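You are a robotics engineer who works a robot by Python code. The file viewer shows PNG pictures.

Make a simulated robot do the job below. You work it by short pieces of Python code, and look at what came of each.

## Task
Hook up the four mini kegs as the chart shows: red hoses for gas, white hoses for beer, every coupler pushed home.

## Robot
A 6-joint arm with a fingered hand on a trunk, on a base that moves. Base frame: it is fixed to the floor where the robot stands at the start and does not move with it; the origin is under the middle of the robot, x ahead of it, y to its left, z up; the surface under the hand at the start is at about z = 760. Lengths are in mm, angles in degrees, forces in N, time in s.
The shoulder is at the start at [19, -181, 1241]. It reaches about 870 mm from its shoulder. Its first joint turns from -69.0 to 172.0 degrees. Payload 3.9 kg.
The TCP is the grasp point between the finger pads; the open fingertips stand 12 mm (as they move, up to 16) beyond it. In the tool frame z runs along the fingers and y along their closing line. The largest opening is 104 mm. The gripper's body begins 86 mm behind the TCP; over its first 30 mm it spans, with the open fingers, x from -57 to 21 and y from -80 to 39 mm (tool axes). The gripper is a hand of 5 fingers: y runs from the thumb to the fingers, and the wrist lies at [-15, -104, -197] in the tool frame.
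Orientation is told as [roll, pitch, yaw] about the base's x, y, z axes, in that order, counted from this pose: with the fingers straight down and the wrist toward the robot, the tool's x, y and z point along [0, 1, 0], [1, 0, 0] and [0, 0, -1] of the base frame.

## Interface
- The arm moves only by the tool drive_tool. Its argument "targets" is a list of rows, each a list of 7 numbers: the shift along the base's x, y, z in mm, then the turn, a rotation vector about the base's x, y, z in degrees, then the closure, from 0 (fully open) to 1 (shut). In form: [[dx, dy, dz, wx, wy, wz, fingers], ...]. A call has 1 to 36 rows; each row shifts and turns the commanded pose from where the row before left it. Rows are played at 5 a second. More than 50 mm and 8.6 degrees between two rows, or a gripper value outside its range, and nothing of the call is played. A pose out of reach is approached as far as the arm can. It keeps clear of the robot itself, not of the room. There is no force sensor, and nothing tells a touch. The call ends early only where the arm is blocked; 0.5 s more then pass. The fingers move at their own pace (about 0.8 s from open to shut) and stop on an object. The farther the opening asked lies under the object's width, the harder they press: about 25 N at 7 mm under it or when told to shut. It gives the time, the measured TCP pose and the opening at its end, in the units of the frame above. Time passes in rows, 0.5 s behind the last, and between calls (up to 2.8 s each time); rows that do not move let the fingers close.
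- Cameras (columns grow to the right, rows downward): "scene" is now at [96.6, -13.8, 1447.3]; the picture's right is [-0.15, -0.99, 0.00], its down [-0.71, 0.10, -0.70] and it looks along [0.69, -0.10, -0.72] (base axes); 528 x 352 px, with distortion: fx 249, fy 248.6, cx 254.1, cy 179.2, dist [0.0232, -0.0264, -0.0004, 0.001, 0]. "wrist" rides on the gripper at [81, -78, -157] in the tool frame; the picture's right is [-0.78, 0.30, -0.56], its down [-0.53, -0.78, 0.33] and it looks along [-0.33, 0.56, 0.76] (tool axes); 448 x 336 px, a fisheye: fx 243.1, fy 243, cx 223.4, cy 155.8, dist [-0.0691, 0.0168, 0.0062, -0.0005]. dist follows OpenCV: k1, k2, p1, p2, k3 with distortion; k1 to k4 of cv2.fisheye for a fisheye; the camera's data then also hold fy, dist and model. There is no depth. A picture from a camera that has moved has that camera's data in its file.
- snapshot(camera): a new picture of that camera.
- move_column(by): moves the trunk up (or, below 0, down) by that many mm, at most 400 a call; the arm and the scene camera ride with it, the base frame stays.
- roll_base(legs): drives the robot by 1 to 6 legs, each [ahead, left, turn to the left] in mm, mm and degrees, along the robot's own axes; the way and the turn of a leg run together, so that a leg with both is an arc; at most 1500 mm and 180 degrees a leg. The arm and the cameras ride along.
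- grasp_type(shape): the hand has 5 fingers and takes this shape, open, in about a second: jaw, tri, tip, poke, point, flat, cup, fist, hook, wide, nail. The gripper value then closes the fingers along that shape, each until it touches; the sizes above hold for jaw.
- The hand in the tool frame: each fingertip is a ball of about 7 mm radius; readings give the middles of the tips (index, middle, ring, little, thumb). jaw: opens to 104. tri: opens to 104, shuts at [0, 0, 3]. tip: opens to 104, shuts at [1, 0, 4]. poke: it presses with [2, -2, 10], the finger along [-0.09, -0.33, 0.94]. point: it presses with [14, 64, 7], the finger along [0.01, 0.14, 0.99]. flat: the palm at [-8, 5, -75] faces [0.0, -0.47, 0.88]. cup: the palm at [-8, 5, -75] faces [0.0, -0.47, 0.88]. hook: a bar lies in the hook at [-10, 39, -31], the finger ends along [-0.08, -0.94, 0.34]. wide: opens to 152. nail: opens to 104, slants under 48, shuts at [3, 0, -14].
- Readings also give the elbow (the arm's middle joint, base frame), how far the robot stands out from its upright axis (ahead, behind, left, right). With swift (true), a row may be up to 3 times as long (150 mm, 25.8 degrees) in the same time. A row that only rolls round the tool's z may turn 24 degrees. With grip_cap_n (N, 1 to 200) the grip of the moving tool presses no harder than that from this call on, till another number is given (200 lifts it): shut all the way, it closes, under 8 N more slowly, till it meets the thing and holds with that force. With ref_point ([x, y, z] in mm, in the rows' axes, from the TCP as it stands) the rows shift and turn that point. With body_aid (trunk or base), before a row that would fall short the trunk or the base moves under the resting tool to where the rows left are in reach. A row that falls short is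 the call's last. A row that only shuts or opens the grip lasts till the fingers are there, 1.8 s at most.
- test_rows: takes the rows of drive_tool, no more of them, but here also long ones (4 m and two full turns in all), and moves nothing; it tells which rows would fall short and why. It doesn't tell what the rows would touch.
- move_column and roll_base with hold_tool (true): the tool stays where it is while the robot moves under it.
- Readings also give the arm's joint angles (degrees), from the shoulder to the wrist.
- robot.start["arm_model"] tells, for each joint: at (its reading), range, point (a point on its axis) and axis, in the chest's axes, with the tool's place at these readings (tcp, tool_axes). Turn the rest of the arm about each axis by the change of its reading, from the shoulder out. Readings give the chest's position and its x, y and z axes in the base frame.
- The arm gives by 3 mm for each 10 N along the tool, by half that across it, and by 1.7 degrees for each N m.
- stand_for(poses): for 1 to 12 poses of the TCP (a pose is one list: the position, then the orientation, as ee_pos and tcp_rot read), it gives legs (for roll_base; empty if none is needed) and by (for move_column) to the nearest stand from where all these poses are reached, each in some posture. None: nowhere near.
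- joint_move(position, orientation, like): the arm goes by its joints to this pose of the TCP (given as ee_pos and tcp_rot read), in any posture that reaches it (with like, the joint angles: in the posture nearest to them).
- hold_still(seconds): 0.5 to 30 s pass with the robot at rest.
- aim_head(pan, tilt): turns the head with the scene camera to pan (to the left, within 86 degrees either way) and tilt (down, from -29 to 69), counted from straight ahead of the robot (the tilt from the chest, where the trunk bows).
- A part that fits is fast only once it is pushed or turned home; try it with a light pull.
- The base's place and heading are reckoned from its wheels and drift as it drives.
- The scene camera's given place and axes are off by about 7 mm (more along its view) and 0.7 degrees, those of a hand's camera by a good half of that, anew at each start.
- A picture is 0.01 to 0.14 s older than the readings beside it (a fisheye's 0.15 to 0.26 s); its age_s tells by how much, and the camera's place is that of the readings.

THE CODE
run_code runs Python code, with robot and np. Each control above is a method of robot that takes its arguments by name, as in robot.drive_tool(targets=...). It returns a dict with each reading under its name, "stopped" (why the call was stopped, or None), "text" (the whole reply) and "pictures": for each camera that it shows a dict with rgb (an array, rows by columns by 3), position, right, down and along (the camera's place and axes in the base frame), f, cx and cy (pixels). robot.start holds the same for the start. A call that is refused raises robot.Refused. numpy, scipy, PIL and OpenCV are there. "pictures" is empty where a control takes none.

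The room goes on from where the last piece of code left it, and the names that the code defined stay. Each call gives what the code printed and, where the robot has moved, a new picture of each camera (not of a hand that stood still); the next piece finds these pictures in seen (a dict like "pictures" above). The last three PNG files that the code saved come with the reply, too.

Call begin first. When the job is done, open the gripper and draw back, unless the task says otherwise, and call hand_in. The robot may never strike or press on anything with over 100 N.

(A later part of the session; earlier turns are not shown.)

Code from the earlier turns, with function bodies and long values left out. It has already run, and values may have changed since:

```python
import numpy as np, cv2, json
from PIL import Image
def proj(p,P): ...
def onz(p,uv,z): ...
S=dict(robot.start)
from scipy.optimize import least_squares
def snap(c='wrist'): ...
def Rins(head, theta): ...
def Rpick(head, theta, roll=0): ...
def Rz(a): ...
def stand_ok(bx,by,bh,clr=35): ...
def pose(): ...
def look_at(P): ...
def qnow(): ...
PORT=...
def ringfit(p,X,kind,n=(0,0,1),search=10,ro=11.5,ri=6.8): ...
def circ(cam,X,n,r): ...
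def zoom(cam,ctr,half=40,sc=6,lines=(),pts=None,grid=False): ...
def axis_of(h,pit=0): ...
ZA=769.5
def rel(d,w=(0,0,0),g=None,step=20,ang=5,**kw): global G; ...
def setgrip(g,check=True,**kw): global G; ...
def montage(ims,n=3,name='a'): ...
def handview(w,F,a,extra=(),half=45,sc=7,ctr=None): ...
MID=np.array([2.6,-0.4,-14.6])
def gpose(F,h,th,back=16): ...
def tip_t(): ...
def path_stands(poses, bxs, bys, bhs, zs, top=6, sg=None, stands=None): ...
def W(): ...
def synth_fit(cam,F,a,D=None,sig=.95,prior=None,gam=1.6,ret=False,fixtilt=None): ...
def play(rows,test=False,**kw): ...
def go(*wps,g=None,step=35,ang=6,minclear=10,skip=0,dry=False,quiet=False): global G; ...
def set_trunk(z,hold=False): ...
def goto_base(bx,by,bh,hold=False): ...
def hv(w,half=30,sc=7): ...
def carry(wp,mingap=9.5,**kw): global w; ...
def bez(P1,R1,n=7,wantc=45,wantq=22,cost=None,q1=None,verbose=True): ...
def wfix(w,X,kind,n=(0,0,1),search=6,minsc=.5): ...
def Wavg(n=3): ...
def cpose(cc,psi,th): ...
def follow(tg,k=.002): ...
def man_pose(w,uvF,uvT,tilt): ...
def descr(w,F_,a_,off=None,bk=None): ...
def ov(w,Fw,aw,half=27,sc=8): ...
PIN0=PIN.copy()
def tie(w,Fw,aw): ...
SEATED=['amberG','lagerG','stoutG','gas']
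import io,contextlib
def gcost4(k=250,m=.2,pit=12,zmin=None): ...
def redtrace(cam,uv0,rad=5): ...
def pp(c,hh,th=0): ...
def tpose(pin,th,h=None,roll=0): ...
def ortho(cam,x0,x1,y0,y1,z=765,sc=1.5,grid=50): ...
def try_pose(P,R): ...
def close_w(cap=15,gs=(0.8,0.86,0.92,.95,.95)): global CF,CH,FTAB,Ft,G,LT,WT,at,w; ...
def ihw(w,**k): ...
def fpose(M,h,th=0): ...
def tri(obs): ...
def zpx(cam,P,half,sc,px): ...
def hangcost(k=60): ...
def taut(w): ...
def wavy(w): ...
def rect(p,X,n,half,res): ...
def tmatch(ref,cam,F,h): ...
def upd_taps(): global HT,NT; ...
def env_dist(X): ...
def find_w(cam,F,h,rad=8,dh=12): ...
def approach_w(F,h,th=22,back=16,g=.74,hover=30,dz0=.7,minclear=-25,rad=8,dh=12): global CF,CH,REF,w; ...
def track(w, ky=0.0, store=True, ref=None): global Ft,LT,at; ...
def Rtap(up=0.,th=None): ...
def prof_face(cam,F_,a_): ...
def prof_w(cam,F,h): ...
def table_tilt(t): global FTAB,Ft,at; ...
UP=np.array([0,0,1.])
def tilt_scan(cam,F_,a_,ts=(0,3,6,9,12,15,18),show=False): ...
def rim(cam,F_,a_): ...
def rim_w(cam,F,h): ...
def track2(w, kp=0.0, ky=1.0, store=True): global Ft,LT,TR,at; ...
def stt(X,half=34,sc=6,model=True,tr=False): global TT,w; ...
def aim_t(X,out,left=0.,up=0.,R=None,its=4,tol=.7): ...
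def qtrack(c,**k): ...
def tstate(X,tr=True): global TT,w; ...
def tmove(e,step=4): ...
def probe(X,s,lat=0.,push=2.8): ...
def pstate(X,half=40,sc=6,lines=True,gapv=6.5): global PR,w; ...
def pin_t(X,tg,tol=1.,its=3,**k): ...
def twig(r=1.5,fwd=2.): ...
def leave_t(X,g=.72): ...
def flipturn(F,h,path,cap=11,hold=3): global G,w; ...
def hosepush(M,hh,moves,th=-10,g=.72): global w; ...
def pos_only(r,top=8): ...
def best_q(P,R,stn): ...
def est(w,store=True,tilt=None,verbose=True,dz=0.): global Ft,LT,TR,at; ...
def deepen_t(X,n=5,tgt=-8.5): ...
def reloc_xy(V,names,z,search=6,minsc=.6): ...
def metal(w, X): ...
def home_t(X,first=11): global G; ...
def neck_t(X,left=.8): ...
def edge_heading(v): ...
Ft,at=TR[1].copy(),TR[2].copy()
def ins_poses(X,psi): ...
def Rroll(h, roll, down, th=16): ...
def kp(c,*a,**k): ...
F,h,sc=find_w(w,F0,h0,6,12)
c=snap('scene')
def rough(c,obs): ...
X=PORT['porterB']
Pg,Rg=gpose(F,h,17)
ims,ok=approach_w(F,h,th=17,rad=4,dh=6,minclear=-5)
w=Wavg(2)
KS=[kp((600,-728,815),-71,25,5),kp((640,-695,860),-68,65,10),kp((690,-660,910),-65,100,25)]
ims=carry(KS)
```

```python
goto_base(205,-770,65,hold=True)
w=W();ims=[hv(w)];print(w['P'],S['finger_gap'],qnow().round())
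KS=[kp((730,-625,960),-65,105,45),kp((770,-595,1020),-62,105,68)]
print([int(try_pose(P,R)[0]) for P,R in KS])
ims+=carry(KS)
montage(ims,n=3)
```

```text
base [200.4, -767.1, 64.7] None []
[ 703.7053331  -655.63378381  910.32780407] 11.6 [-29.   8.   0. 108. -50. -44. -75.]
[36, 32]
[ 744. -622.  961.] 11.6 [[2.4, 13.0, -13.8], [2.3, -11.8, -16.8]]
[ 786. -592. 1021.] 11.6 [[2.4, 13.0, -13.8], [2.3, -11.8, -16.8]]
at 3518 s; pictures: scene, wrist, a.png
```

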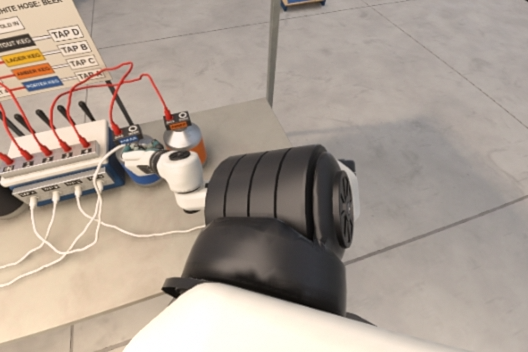

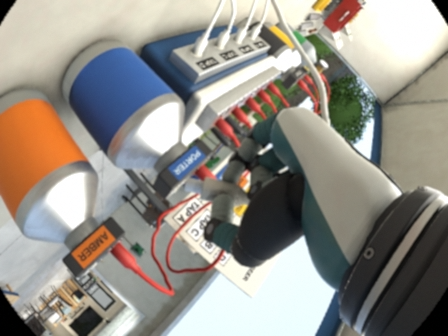

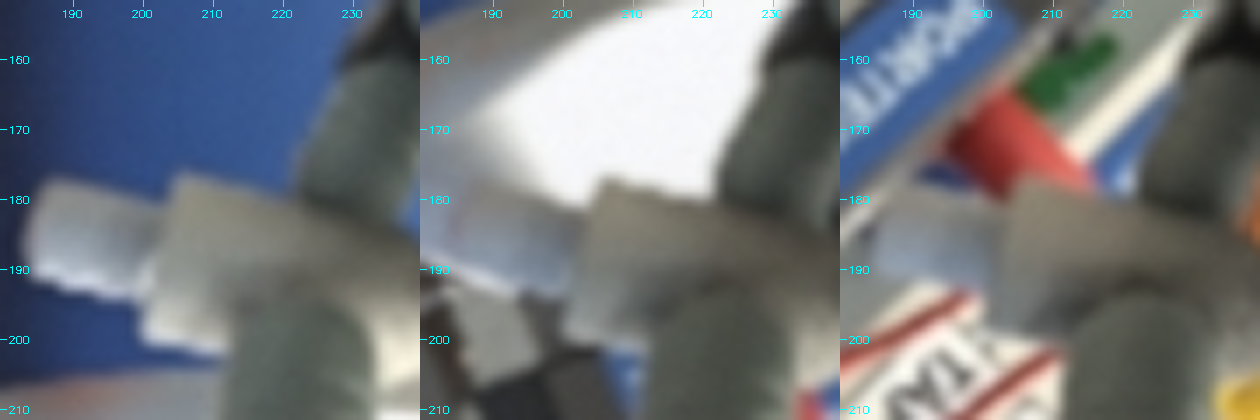

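```python
for s in [(200,-770,56,1340),(200,-770,52,1340),(200,-770,52,1290),(200,-800,52,1290),(200,-800,52,1340),(220,-770,48,1290),(200,-770,44,1290),(240,-750,44,1290),(240,-750,36,1290)]:
    print(s,stand_ok(*s[:3]),[int(best_q(P,R,s)[0]) for P,R in [pose(),kp((800,-580,1045),-62,102,80),cpose((825,-565,1065),28,-2),cpose(X+[0,0,70],28,5),cpose(X+[0,0,35],28,15),cpose(X+[0,0,30],33,23)]])
```

```text
(200, -770, 56, 1340) True [32, 34, 6, 16, 24, 34]
(200, -770, 52, 1340) True [34, 35, 10, 22, 29, 40]
(200, -770, 52, 1290) True [26, 28, 13, 25, 33, 43]
(200, -800, 52, 1290) True [28, 32, 19, 28, 35, 45]
(200, -800, 52, 1340) True [23, 38, 15, 24, 31, 41]
(220, -770, 48, 1290) True [12, 27, 21, 31, 38, 48]
(200, -770, 44, 1290) True [10, 32, 27, 35, 41, 49]
(240, -750, 44, 1290) True [-8, 24, 26, 35, 42, 50]
(240, -750, 36, 1290) True [-31, 1, 34, 36, 36, 38]
at 3518 s; pictures: none, as the robot has not moved
```

```python
goto_base(200,-772,52,hold=True);w=W();ims=[hv(w)];print(w['P'].round(),S['finger_gap'])
ims+=carry([kp((802,-578,1045),-62,102,80)])
goto_base(200,-772,43,hold=True);set_trunk(1290,hold=True);w=W();ims.append(hv(w));print(w['P'].round(),S['finger_gap'],qnow().round())
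ims+=carry([cpose((825,-565,1060),28,0)])
look_at(X+[-60,40,0])
montage(ims,n=4)
```

```text
base [205.9, -765.3, 51.7] None []
[ 787. -595. 1021.] 11.5
[ 816. -573. 1046.] 11.5 [[2.4, 13.0, -13.8], [2.3, -11.8, -16.8]]
base [195.0, -768.5, 43.0] None []
trunk 1293.7 None []
[ 816. -573. 1044.] 11.5 [ 12.   7.   0. 114.  14. -53. -95.]
[ 836. -559. 1063.] 11.5 [[2.4, 13.0, -13.8], [2.3, -11.8, -16.8]]
at 3535 s; pictures: scene, wrist, a.png
```

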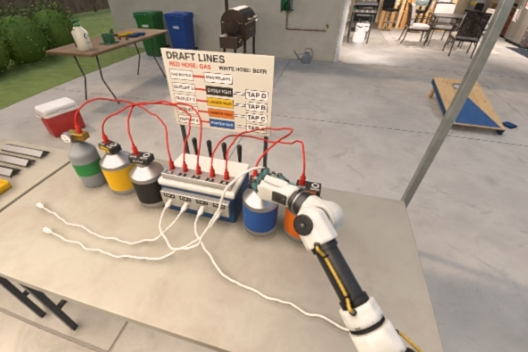

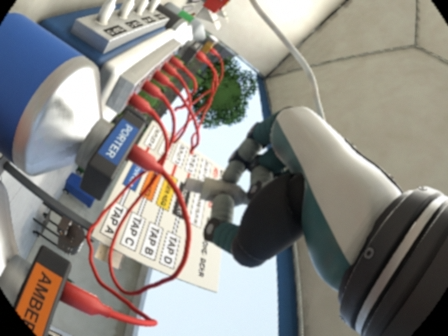

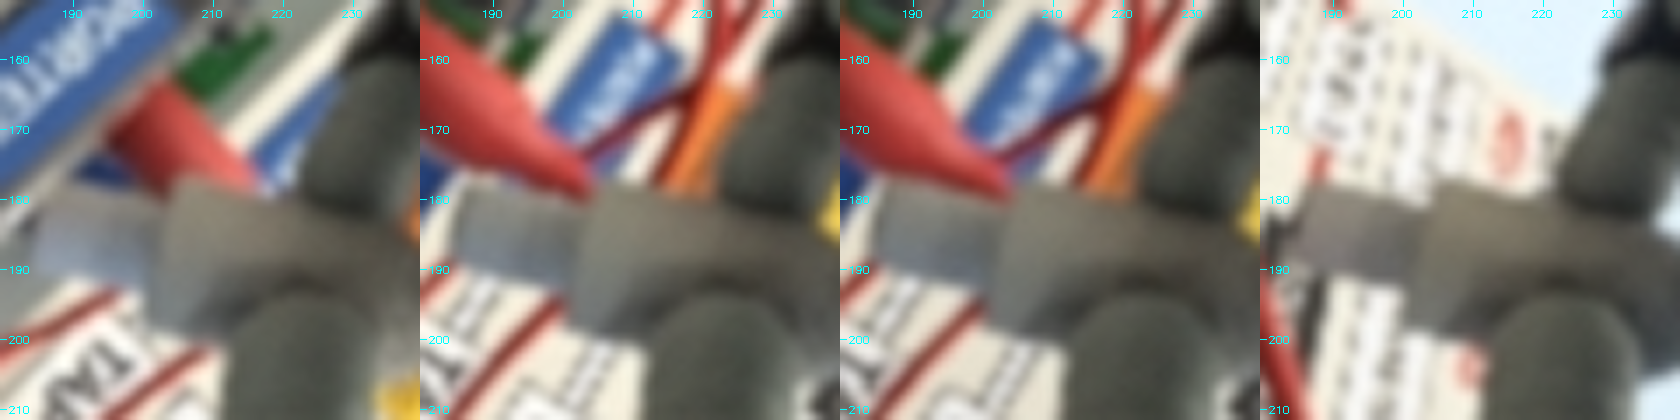

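```python
carry([cpose((825,-565,1070),28,-14)])
w=Wavg(4);wsky=w
montage([zoom(w,(210,185),35,12,(),None,True)],n=1)
```

```text
[ 836. -557. 1077.] 11.5 [[2.4, 13.0, -13.8], [2.3, -11.8, -16.8]]
at 3537 s; pictures: scene, wrist, a.png
```

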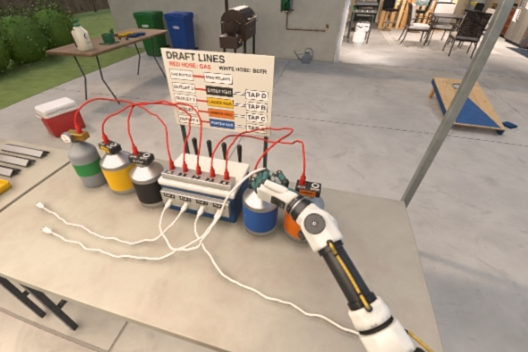

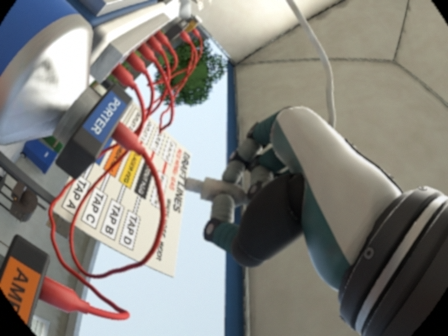

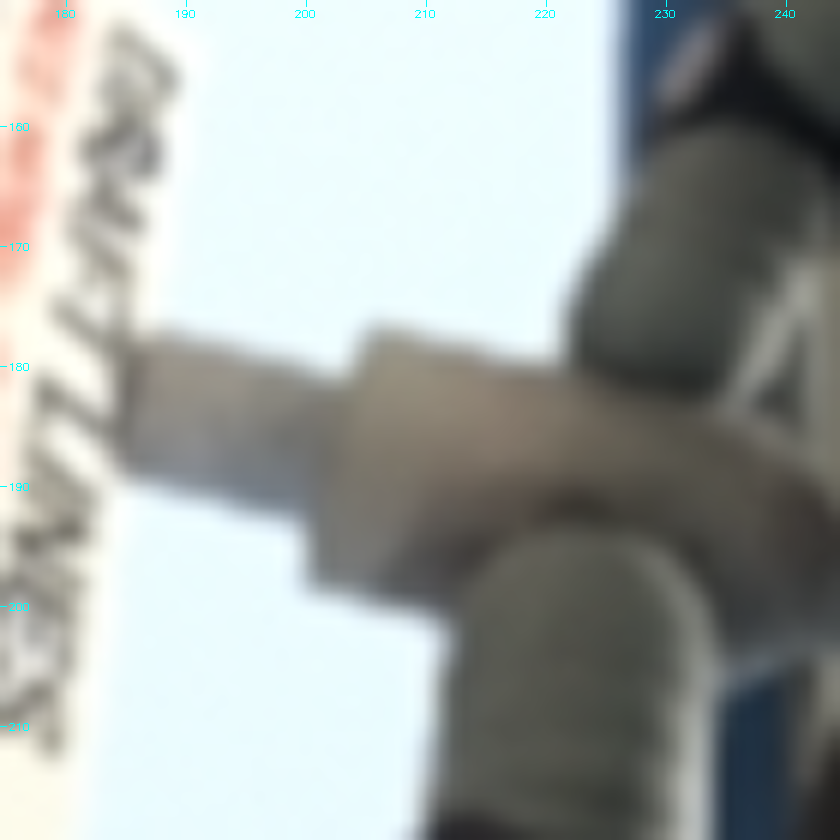

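```python
rel([0,0,18],step=6);w=Wavg(4);wsky=w
for t0 in (-8,0,8):
    Fw,aw=man_pose(w,(202.5,187.5),(185,183),t0)
    for i in range(2):
        r=synth_fit(w,Fw,aw,ret=True);q=tie(w,r[0],r[1]);Fw=w['P']+w['R']@q[0];aw=r[1]
    print('t0',t0,'tilt %.1f cost %.1f'%(r[2],r[5]),end='');descr(w,*q)
Image.fromarray(r[4]).save('b.png')
montage([ov(w,Fw,aw)],n=1)
```

```text
t0 -8 tilt -9.8 cost 373.5   Ft [16.  -1.3 -3.8] yaw -2.6 pitch 34.2 tip [28.  -1.8  4.4] off [-1.1 -0.8  1.5] back 17.8
t0 0 tilt -9.5 cost 382.6   Ft [16.1 -1.3 -3.9] yaw -2.7 pitch 34.0 tip [28.1 -1.9  4.2] off [-1.  -0.8  1.5] back 17.8
t0 8 tilt -9.3 cost 393.0   Ft [16.1 -1.4 -3.9] yaw -2.8 pitch 33.8 tip [28.1 -1.9  4.2] off [-1.  -0.8  1.5] back 17.8
at 3538 s; pictures: scene, wrist, b.png, a.png
```

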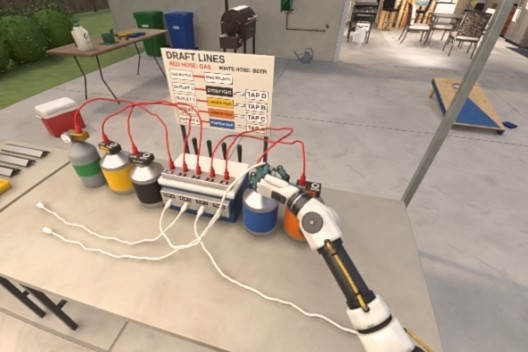

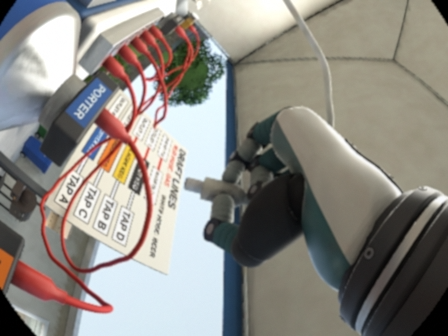

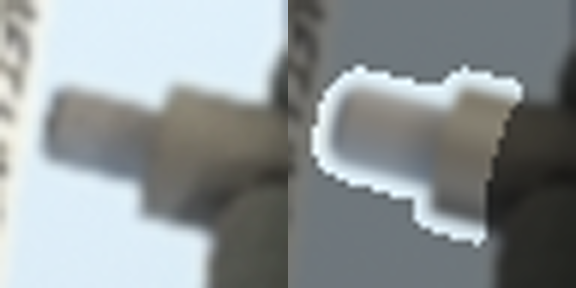

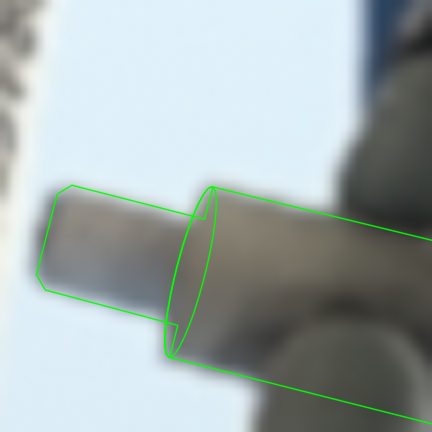

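```python
Ft,at=q[:2]
V=[];ims=[]
for p in [cpose(X+[0,0,100]-axis_of(28)*60,28,5),cpose(X+[0,0,100]-axis_of(28)*50,28,22)]:
    ims+=carry([p])
w=Wavg(2);V.append(w)
montage(ims+[zoom(w,proj(w,X)[0],42,5,[circ(w,X,UP,11.5)])],n=3)
```

```text
[ 856. -545. 1089.] 11.5 [[2.4, 13.0, -13.8], [2.3, -11.8, -16.8]]
[ 865. -541. 1084.] 11.4 [[2.6, 13.5, -13.0], [2.3, -11.8, -16.8]]
at 3545 s; pictures: scene, wrist, a.png
```

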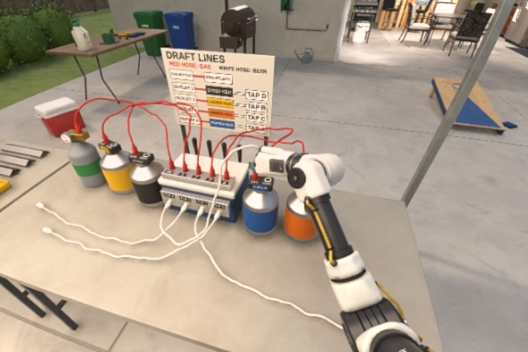

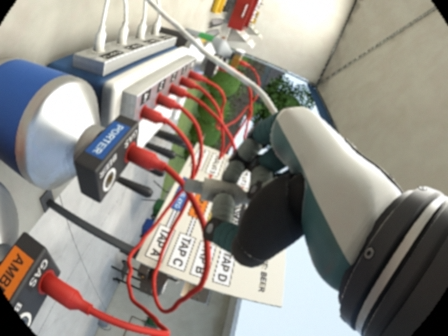

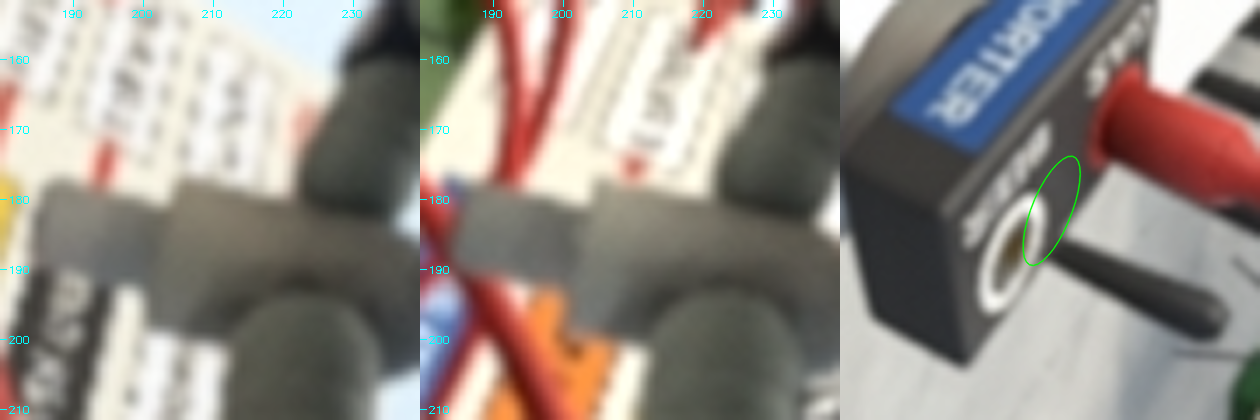

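```python
def ringobs(w,X,search=16):
    uv,sc,Wp=ringfit(w,X,'w',(0,0,1),search);print('  ring',uv.round(1),round(sc,2),Wp.round(1));return (w,uv)
OB=[ringobs(w,X,20)]
for p in [cpose(X+[0,0,105]-axis_of(42)*45+axis_of(-60)*10,42,30),cpose(X+[0,0,90]-axis_of(20)*40+axis_of(-60)*25,18,30)]:
    print(try_pose(*p)[0]);ims+=carry([p]);OB.append(ringobs(Wavg(2),X,20))
Xn,e=tri(OB);print(Xn,e,Xn-X)
montage(ims[-2:],n=2)
```

```text
ring [109.  179.2] 0.84 [ 896.3 -540.7  986.2]
50.32046129654529
[ 879. -554. 1086.] 9.7 [[6.4, 14.1, -11.5], [2.8, -9.9, -16.6]]
  ring [117.4 173.8] 0.9 [ 896.  -542.   986.2]
45.77403295968706
[ 884. -554. 1071.] 9.6 [[6.4, 14.1, -11.5], [2.8, -9.9, -16.6]]
  ring [133.2 165.7] 0.89 [ 895.2 -542.5  986.2]
[ 896.26102598 -541.23363398  985.91198219] [np.float64(0.6), np.float64(0.2), np.float64(0.5)] [ -0.12442454 -16.28646698  -0.31115589]
at 3554 s; pictures: scene, wrist, a.png
```

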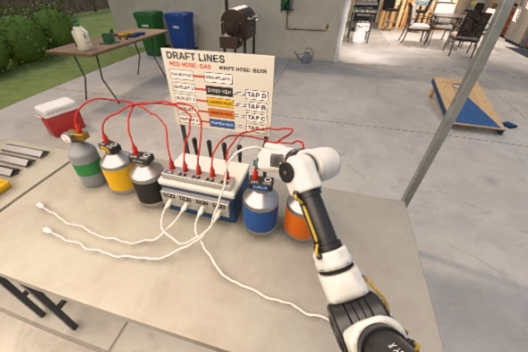

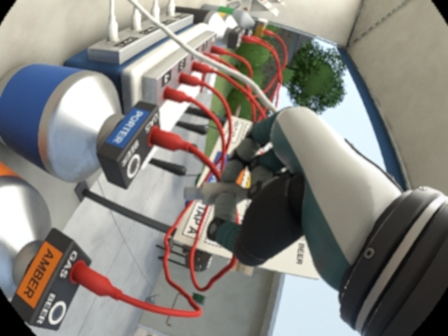

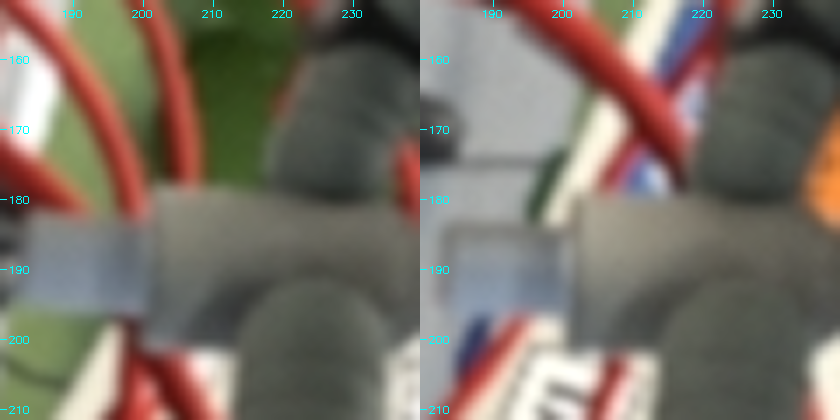

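```python
d=Xn-X;d[2]=0
for k in PORT: PORT[k]=PORT[k]+d
X=PORT['porterB']=np.r_[Xn[:2],986.1];SEATED.remove('porterG')
w=Wavg(2);Fw,aw=man_pose(w,(202,190.6),(184,190.2),0);q=tie(w,Fw,aw);descr(w,*q);Ft,at=q[:2];PIN=Ft-at*q[3];LT=q[3]+14.5
R=Rins(30,30);P=X+[0,0,22]-axis_of(30)*8+axis_of(-60)*3-R@tip_t()
ims=carry([(P,R)]);w=Wavg(3)
w2=wfix(w,X,'w');DX=w2['P']-w['P']
montage([zoom(w,(195,180),45,10,[circ(w,X-DX,UP,11.5)],None,True)],n=1)
```

```text
Ft [16.6 -4.6 -4.7] yaw -21.5 pitch 29.1 tip [28.4 -9.2  2.3] off [-0.2 -0.1  0.3] back 18.2
[ 896. -532. 1034.] 9.2 [[3.1, 14.0, -10.8], [1.8, -11.5, -18.6]]
grip is going
   wrist ring [157.9 183.4] 0.84 [ 0.5 -0.4 -0. ]
at 3563 s; pictures: scene, wrist, a.png
```

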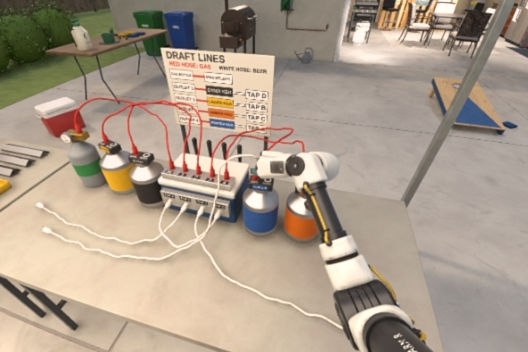

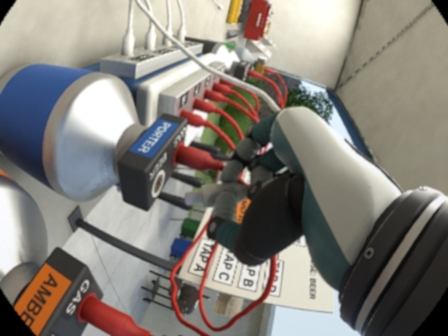

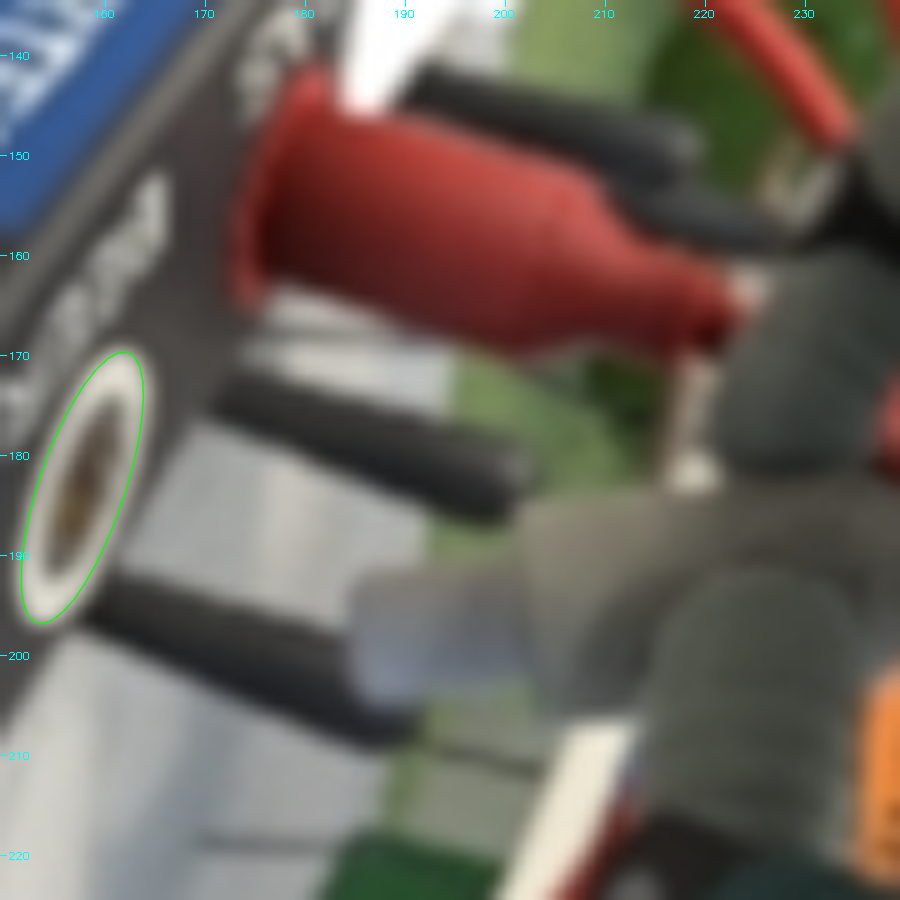

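```python
P,R=pose()
def rollz(p,a): return (p[0],p[1]@Rz(a))
cands=[rollz(cpose((840,-560,1035),28,18),-8),rollz(cpose((785,-560,980),25,18),-18),rollz(cpose((760,-550,890),20,25),-28),rollz(cpose((750,-540,815),15,35),-35)]
print([int(try_pose(*p)[0]) for p in cands])
pc=go(*cands,dry=True,step=20,ang=4)
```

```text
[45, 38, 21, 20]
go 17 {'ok': True, 'margin': 21, 'clear': (31, 'table', 3), 'dq': 4, 'q': [15, -2, 0, 84, 12, -59, -115]}
    every row is in reach
at 3563 s; pictures: scene, wrist
```

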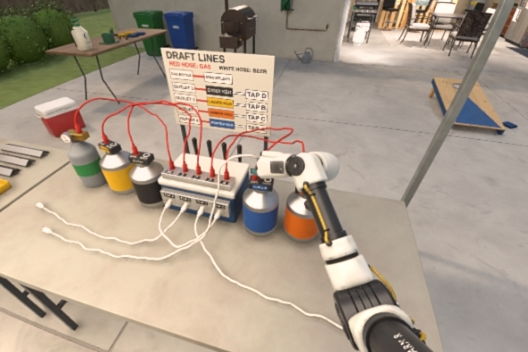

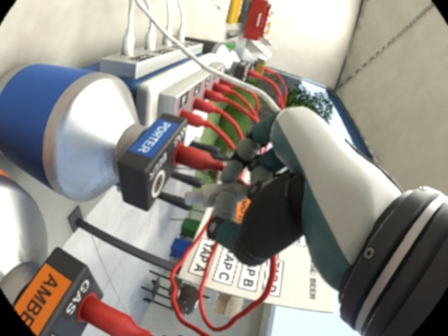

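```python
ims=[]
go(*cands[:2],step=20,ang=4,quiet=True,skip=3,minclear=0);w=W();ims.append(hv(w));print(S['finger_gap'],S['fingertips'][0],S['fingertips'][4])
go(*cands[2:],step=20,ang=4,quiet=True,skip=3,minclear=0);w=W();ims.append(hv(w));print(S['finger_gap'],S['fingertips'][0],S['fingertips'][4])
montage(ims,n=2)
```

```text
9.0 [3.1, 14.0, -10.8] [1.8, -11.5, -18.6]
5.5 [3.0, 10.1, -13.7] [2.2, -11.0, -15.2]
at 3569 s; pictures: scene, wrist, a.png
```

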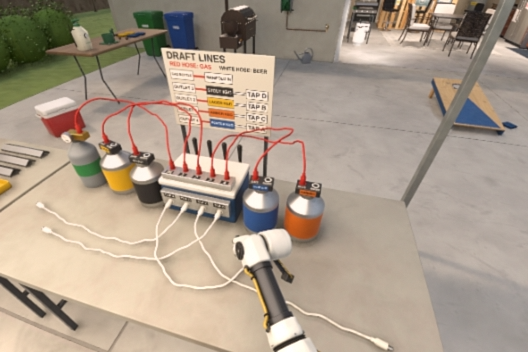

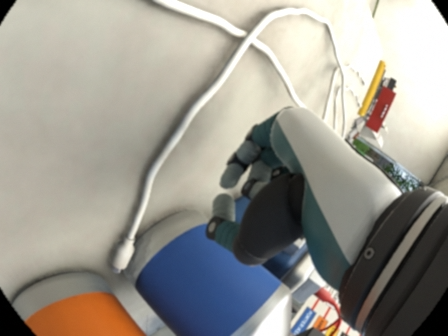

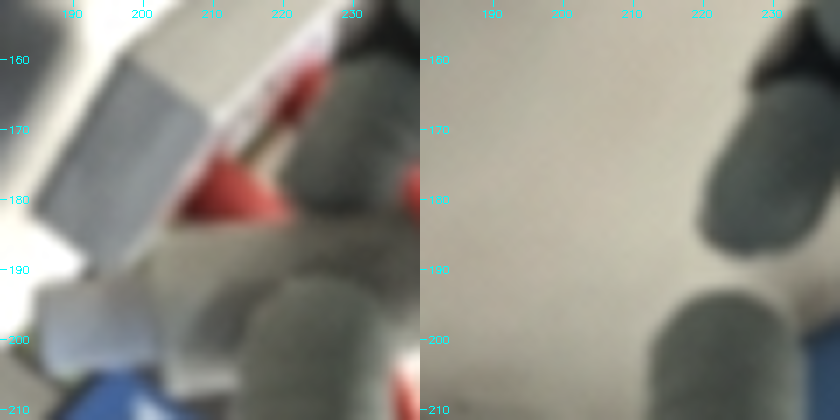

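```python
SEATED.append('porterG');PIN=PIN0.copy()
w=Wavg(2);print(onz(w,(117,268),ZA),onz(w,(128,240),ZA))
setgrip(.74)
Pn,Rn=rollz(cpose((740,-560,900),15,45),-25);print(try_pose(Pn,Rn)[0]);go((Pn,Rn),quiet=True)
w=Wavg(2);print(onz(w,(117,268),ZA))
montage([ortho(w,550,950,-800,-250,767,2)],n=1)
```

```text
[[ 881.28625081 -596.19568433  769.5       ]] [[ 835.37187189 -586.14013645  769.5       ]]
30.094981375905945
[[ 927.15917382 -598.30159368  769.5       ]]
at 3572 s; pictures: scene, wrist, a.png
```

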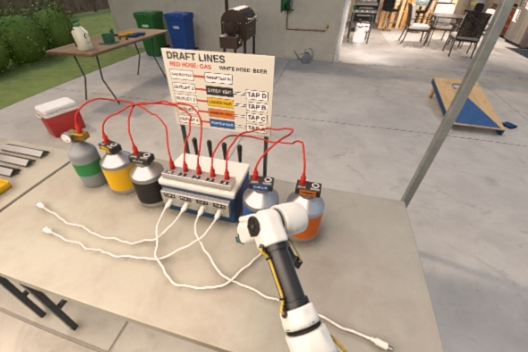

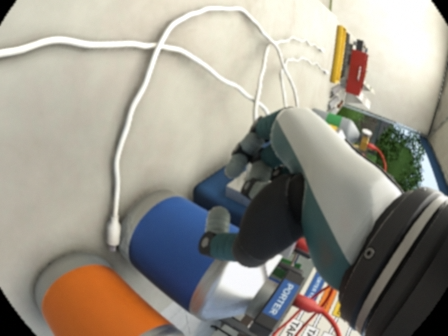

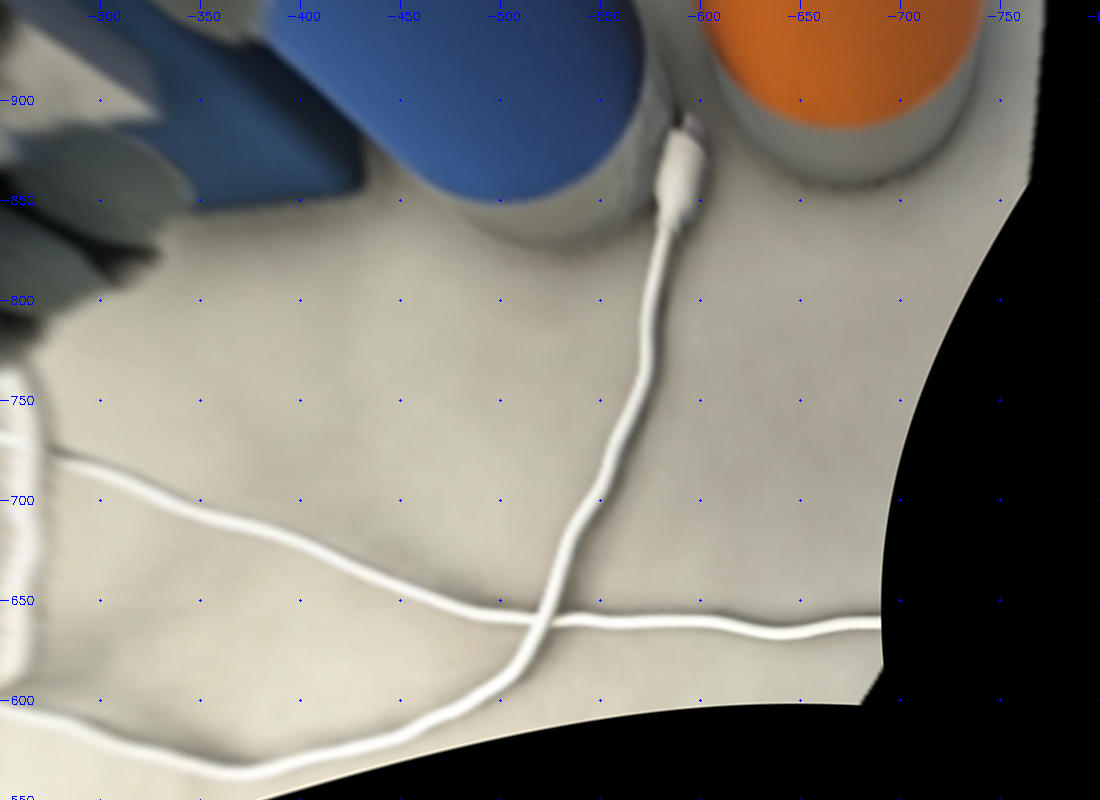

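```python
def hpose(M,h,th=5): R=Rpick(h,th);return np.array(M,float)-R@MID,R
print([int(try_pose(*hpose(m,h))[0]) for m,h in (((657,-527,800),-14),((657,-527,769),-14),((600,-530,775),-14),((550,-560,775),-20),((540,-590,775),-30))])
KS=[gpose(np.array([745,-590,ZA]),-15,17),kp((715,-600,820),-25,25,5),kp((700,-610,860),-40,60,10),kp((700,-620,900),-58,95,22),kp((730,-610,950),-68,105,45),kp((775,-590,1005),-72,105,68),cpose((820,-570,1035),15,5),cpose(X+[0,0,45],15,22),cpose(X+[0,0,30],30,23)]
for s in [(195,-768,43,1293),(200,-768,52,1293),(200,-768,52,1340),(200,-768,60,1340),(200,-768,68,1340),(160,-800,52,1340),(160,-800,60,1340),(120,-800,52,1340),(120,-800,44,1290),(160,-850,52,1290),(120,-850,52,1290),(120,-900,60,1290)]:
    print(s,[int(best_q(P,R,s)[0]) for P,R in KS])
```

```text
[-99, -99, -99, -99, -99]
(195, -768, 43, 1293) [-99, 9, -99, -40, -36, -5, 30, 41, 49]
(200, -768, 52, 1293) [-3, 5, 13, -14, -10, 19, 22, 40, 40]
(200, -768, 52, 1340) [-99, -99, 12, -9, -5, 17, 14, 34, 37]
(200, -768, 60, 1340) [-99, -99, 24, 17, 23, 38, 12, 26, 23]
(200, -768, 68, 1340) [-99, 5, 36, 39, 39, 35, 25, 14, 0]
(160, -800, 52, 1340) [-99, -99, 13, -2, 4, 27, 15, 32, 40]
(160, -800, 60, 1340) [-99, -99, 23, 21, 29, 41, 5, 27, 31]
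(120, -800, 52, 1340) [-99, -99, 12, 14, 21, 36, 14, 31, 35]
(120, -800, 44, 1290) [-99, 7, 5, -3, 4, 27, 27, 39, 34]
(160, -850, 52, 1290) [-99, -99, 12, -12, -2, 25, 24, 38, 44]
(120, -850, 52, 1290) [-99, -99, 12, 7, 17, 32, 22, 35, 36]
(120, -900, 60, 1290) [-99, -99, 19, 21, 31, 38, 18, 32, 36]
at 3572 s; pictures: none, as the robot has not moved
```

```python
sts=[(bx,by,bh,z) for bx in (80,120,160,200) for by in range(-900,-200,100) for bh in (36,44,52,60,68,76,84) for z in (1290,1340) if stand_ok(bx,by,bh)]
for flip in (0,180):
    print('flip',flip)
    ps=[hpose(m,h+flip,3) for m,h in (((657,-527,810),-14),((657,-527,769),-14),((600,-530,775),-14),((540,-570,775),-25))]
    with contextlib.redirect_stdout(io.StringIO()): r=path_stands(ps,0,0,0,0,sg=None,stands=sts)
    print(*[x for x in r if x[3][5]<0][:5],sep='\n')
print('coupler pick then turn')
ps=[gpose(np.array([745,-590,ZA]),-15,17),kp((690,-640,790),-35,5,0),kp((640,-700,790),-60,5,0)]
with contextlib.redirect_stdout(io.StringIO()): r=path_stands(ps,0,0,0,0,sg=None,stands=sts)
print(*[x for x in r if x[3][5]<0][:5],sep='\n')
```

```text
flip 0
(17, (80, -300, 44, 1340), [4, 31, 0, 69, 6, -102, 138], [-18, 33, 0, 87, 17, -103, 159])
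(15, (80, -300, 36, 1340), [16, 22, 0, 60, -8, -99, 131], [-6, 24, 0, 80, 3, -105, 148])
(14, (120, -300, 44, 1340), [-5, 32, 0, 80, 8, -106, 143], [-24, 32, 0, 95, 17, -104, 163])
(13, (120, -300, 36, 1340), [7, 22, 0, 72, -6, -104, 133], [-13, 23, 0, 88, 3, -107, 151])
(13, (200, -500, 84, 1340), [-48, 54, 0, 112, 55, -91, -154], [-49, 28, 0, 116, 37, -98, -149])
flip 180
(46, (80, -800, 68, 1290), [7, 35, 0, 83, 46, -55, -14], [-12, 23, 0, 103, 19, -52, 10])
(46, (120, -500, 36, 1340), [4, 28, 0, 84, 57, -65, -49], [-22, 27, 0, 103, 47, -48, -32])
(45, (120, -600, 44, 1340), [5, 24, 0, 85, 49, -62, -39], [-19, 17, 0, 103, 33, -50, -23])
(45, (120, -700, 60, 1340), [-2, 30, 0, 88, 46, -52, -22], [-21, 17, 0, 103, 21, -45, -2])
(44, (80, -600, 44, 1340), [12, 25, 0, 75, 52, -62, -44], [-13, 21, 0, 98, 38, -50, -24])
coupler pick then turn
(11, (200, -600, 84, 1340), [-25, 37, 0, 87, 28, -102, -166], [-60, 60, 0, 107, 72, -67, -116])
(7, (160, -600, 84, 1340), [-22, 40, 0, 80, 30, -99, -170], [-59, 64, 0, 100, 79, -66, -123])
(7, (80, -300, 36, 1290), [21, 27, 0, 47, -13, -82, 137], [9, 43, 0, 57, 23, -101, 170])
(6, (200, -500, 76, 1340), [-32, 38, 0, 91, 25, -97, -170], [-65, 62, 0, 105, 69, -63, -124])
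(-8, (80, -300, 36, 1340), [35, 24, 0, 12, -22, -62, 143], [20, 36, 0, 33, 12, -88, 165])
at 3572 s; pictures: none, as the robot has not moved
```

```python
ps=[hpose(m,h+180,3) for m,h in (((657,-527,810),-14),((657,-527,769),-14),((590,-520,780),-14),((540,-520,790),-25),((540,-540,800),-50),((550,-550,800),-75))]
for s in [(195,-768,43,1293),(195,-768,60,1340),(160,-768,60,1340),(160,-780,68,1340),(160,-780,76,1340),(200,-790,84,1340),(160,-790,84,1340),(120,-780,76,1340)]:
    print(s,[int(best_q(P,R,s)[0]) for P,R in ps])
```

```text
(195, -768, 43, 1293) [16, 17, -15, -99, -99, -99]
(195, -768, 60, 1340) [42, 40, 18, -13, -30, -40]
(160, -768, 60, 1340) [46, 44, 32, 2, -15, -26]
(160, -780, 68, 1340) [50, 45, 43, 20, 2, -9]
(160, -780, 76, 1340) [41, 38, 43, 40, 27, 12]
(200, -790, 84, 1340) [34, 32, 39, 39, 29, 13]
(160, -790, 84, 1340) [30, 29, 35, 43, 40, 33]
(120, -780, 76, 1340) [39, 37, 41, 45, 40, 31]
at 3572 s; pictures: none, as the robot has not moved
```

```python
P1,R1=hpose((690,-535,850),166,3);r=try_pose(P1,R1);print(r[0])
wp=bez(P1,R1,6,q1=r[1],cost=follow(np.array([pose()[0],P1])),verbose=False)
go(*wp,minclear=15)
set_trunk(1340,hold=True);goto_base(160,-785,83,hold=True)
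look_at([700,-480,780]);w=Wavg(2);print(w['P'],qnow().round())
montage([ortho(w,520,920,-750,-350,767,2.2)],n=1)
```

```text
28.38156121745409
bez clear 63.0 qual 28.0
go 13 {'ok': True, 'margin': 23, 'clear': (64, 'porter', 7), 'dq': 6, 'q': [19, 0, 0, 90, 22, -78, -31]}
trunk 1338.2 None []
base [163.4, -788.3, 83.4] None []
[ 688.8303951  -529.49416123  834.06562196] [-36.  60.   0. 100.  35. -25.  32.]
at 3587 s; pictures: scene, wrist, a.png
```

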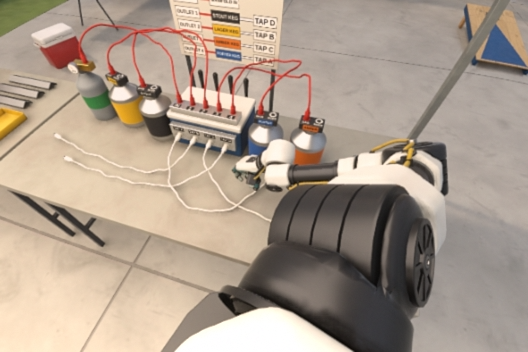

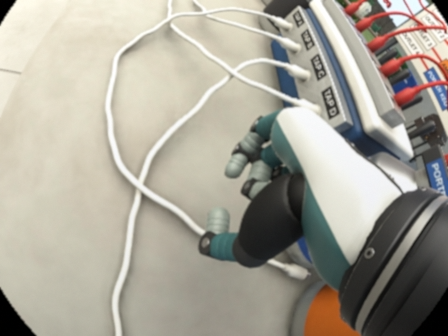

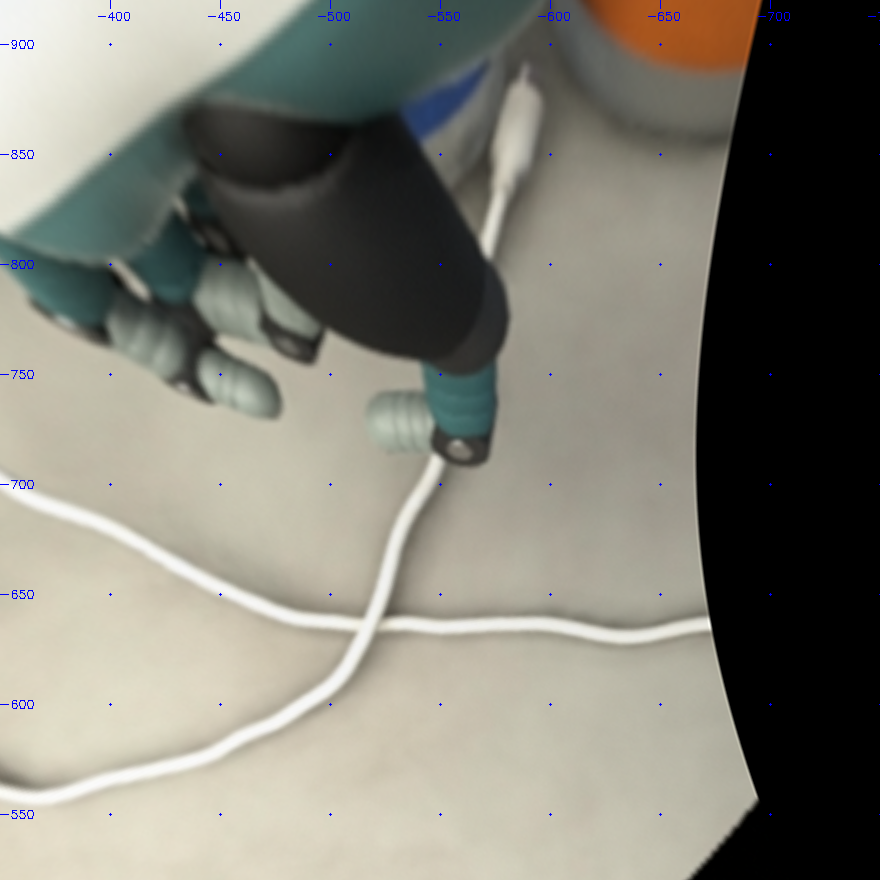

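```python
P1,R1=hpose((655,-525,768.8),165,3)
go((P1+[0,0,25],R1),quiet=True,minclear=0);w=W();ims=[cv2.resize(ortho(w,610,710,-575,-475,769,4),(400,400))]
rel(P1-w['P'],step=8);w=W();e=P1-w['P'];print(e.round(1))
if abs(e[2])>.8: rel([0,0,e[2]]);w=W()
ims.append(zoom(w,(222,190),40,5))
play([[0,0,0,0,0,0,g] for g in (0.8,0.88,0.95,1,1)],grip_cap_n=10);G=1.
rel([0,0,10],step=5);w=W();ims.append(zoom(w,(222,190),40,5));print(S['finger_gap'],S['fingertips'][0],S['fingertips'][4])
montage(ims,n=3)
```

```text
[-0.4 -1.6 -0.3]
3.0 [4.1, 6.8, -13.6] [2.9, -10.1, -16.7]
at 3595 s; pictures: scene, wrist, a.png
```

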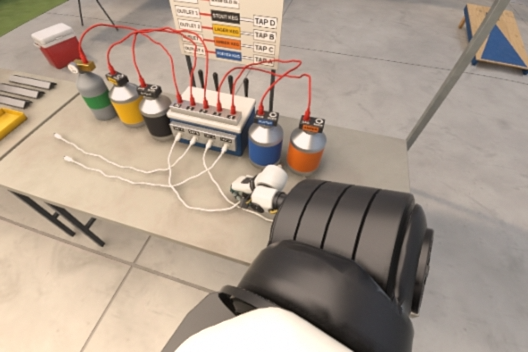

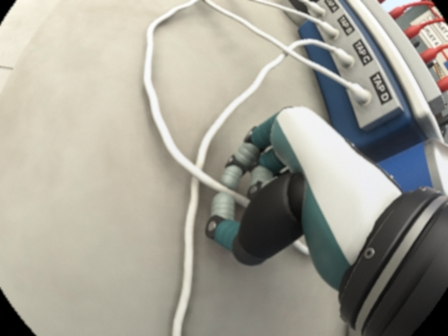

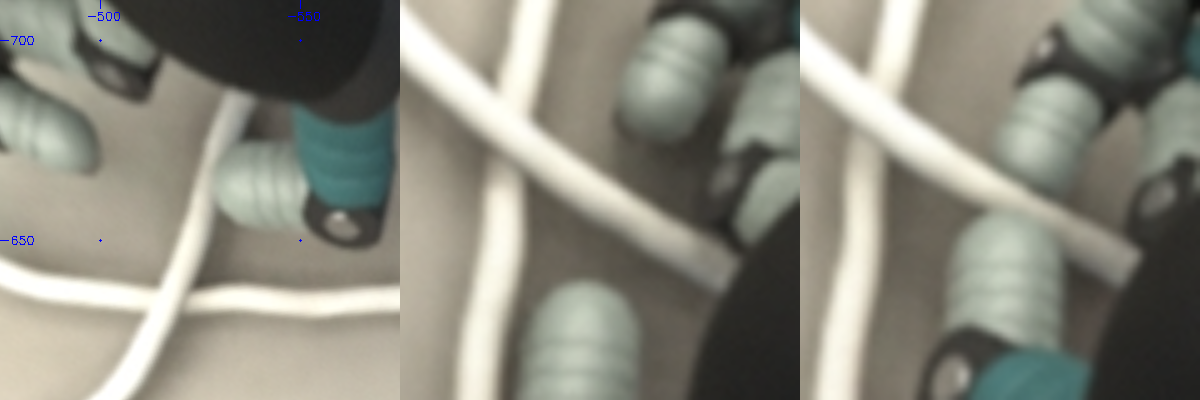

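```python
go(hpose((630,-518,795),165,3),hpose((570,-505,815),165,3),hpose((530,-510,830),155,3),step=12,ang=4,quiet=True,minclear=0)
w=W();print(S['finger_gap'])
c=snap('scene');montage([ortho(c,420,920,-850,-150,767,1.5)],n=1)
```

```text
3.0
at 3600 s; pictures: scene, wrist, a.png
```

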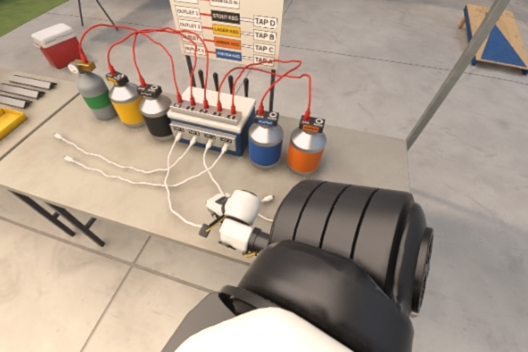

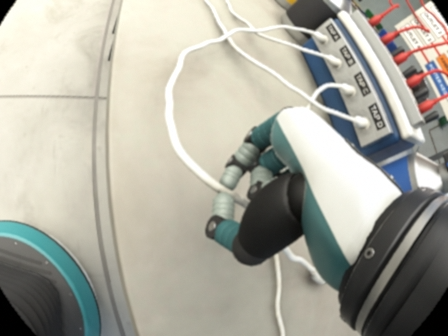

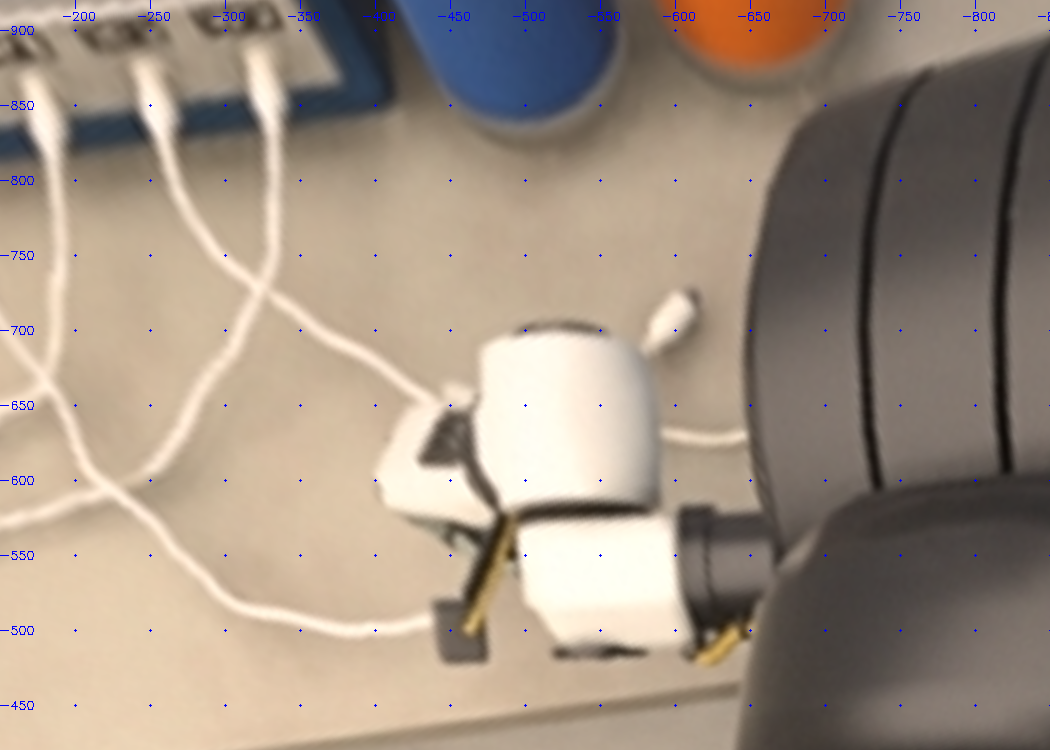

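```python
ps=[hpose((530,-530,865),135,3),hpose((535,-560,880),112,3),hpose((535,-570,870),100,3)]
print([int(try_pose(*p)[0]) for p in ps])
go(*ps,step=12,ang=4,quiet=True,minclear=0)
w=W();print(S['finger_gap'])
c=snap('scene');montage([ortho(w,420,820,-900,-400,767,1.5)],n=1)
```

```text
[29, 27, 27]
3.0
at 3604 s; pictures: scene, wrist, a.png
```

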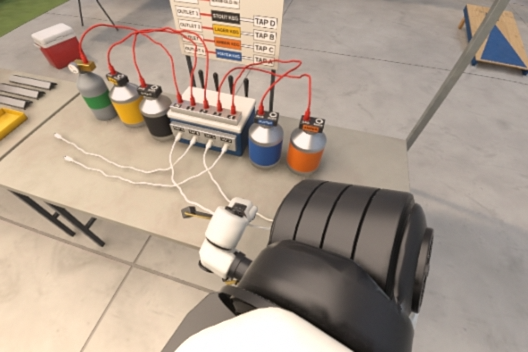

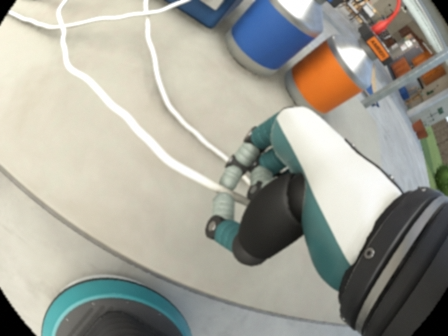

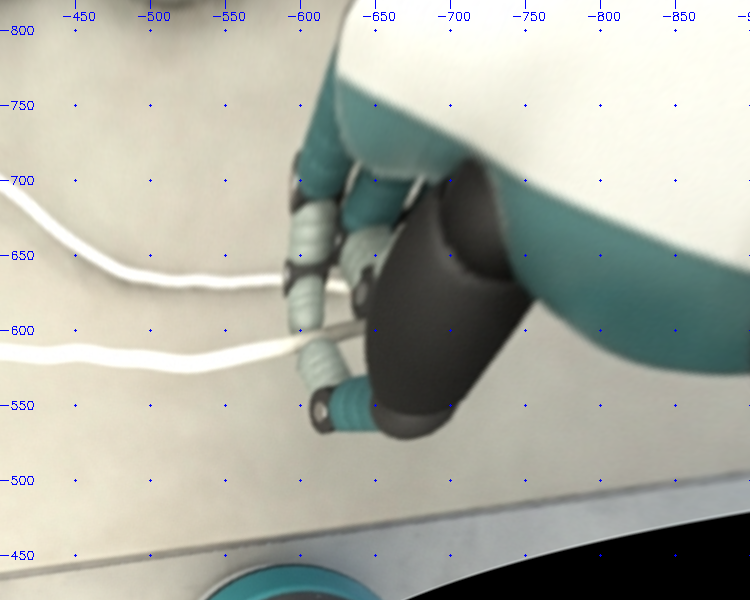

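```python
go(hpose((533,-555,820),100,3),hpose((532,-540,770),100,3),step=12,ang=4,quiet=True,minclear=-5)
setgrip(.72);rel([0,0,60],step=15)
P1,R1=gpose(np.array([600,-760,ZA]),-72,17);P1=P1+[0,0,65];r=try_pose(P1,R1);print(r)
wp=bez(P1,R1,8,q1=r[1],cost=lambda p,r:.02*(np.maximum(820-p[:,2],0)**2).sum(),verbose=False);print([p.round().tolist() for p,r in wp])
go(*wp,minclear=15,step=45,ang=8);w=Wavg(2)
montage([ortho(w,450,750,-900,-500,767,2)],n=1)
```

```text
(np.float64(25.309280345060678), array([ -33.70204842,   59.87857739,    0.        ,  103.81765329,
         86.25641864,  -88.63527538, -103.82527633]))
bez clear 50.0 qual 20.0
[[541.0, -555.0, 820.0], [545.0, -568.0, 821.0], [548.0, -587.0, 821.0], [554.0, -612.0, 820.0], [563.0, -641.0, 820.0], [573.0, -674.0, 820.0], [582.0, -708.0, 819.0], [595.0, -747.0, 819.0]]
go 29 {'ok': True, 'margin': 27, 'clear': (51, 'table', 3), 'dq': 9, 'q': [-34, 61, 0, 103, 87, -88, -104]}
at 3616 s; pictures: scene, wrist, a.png
```

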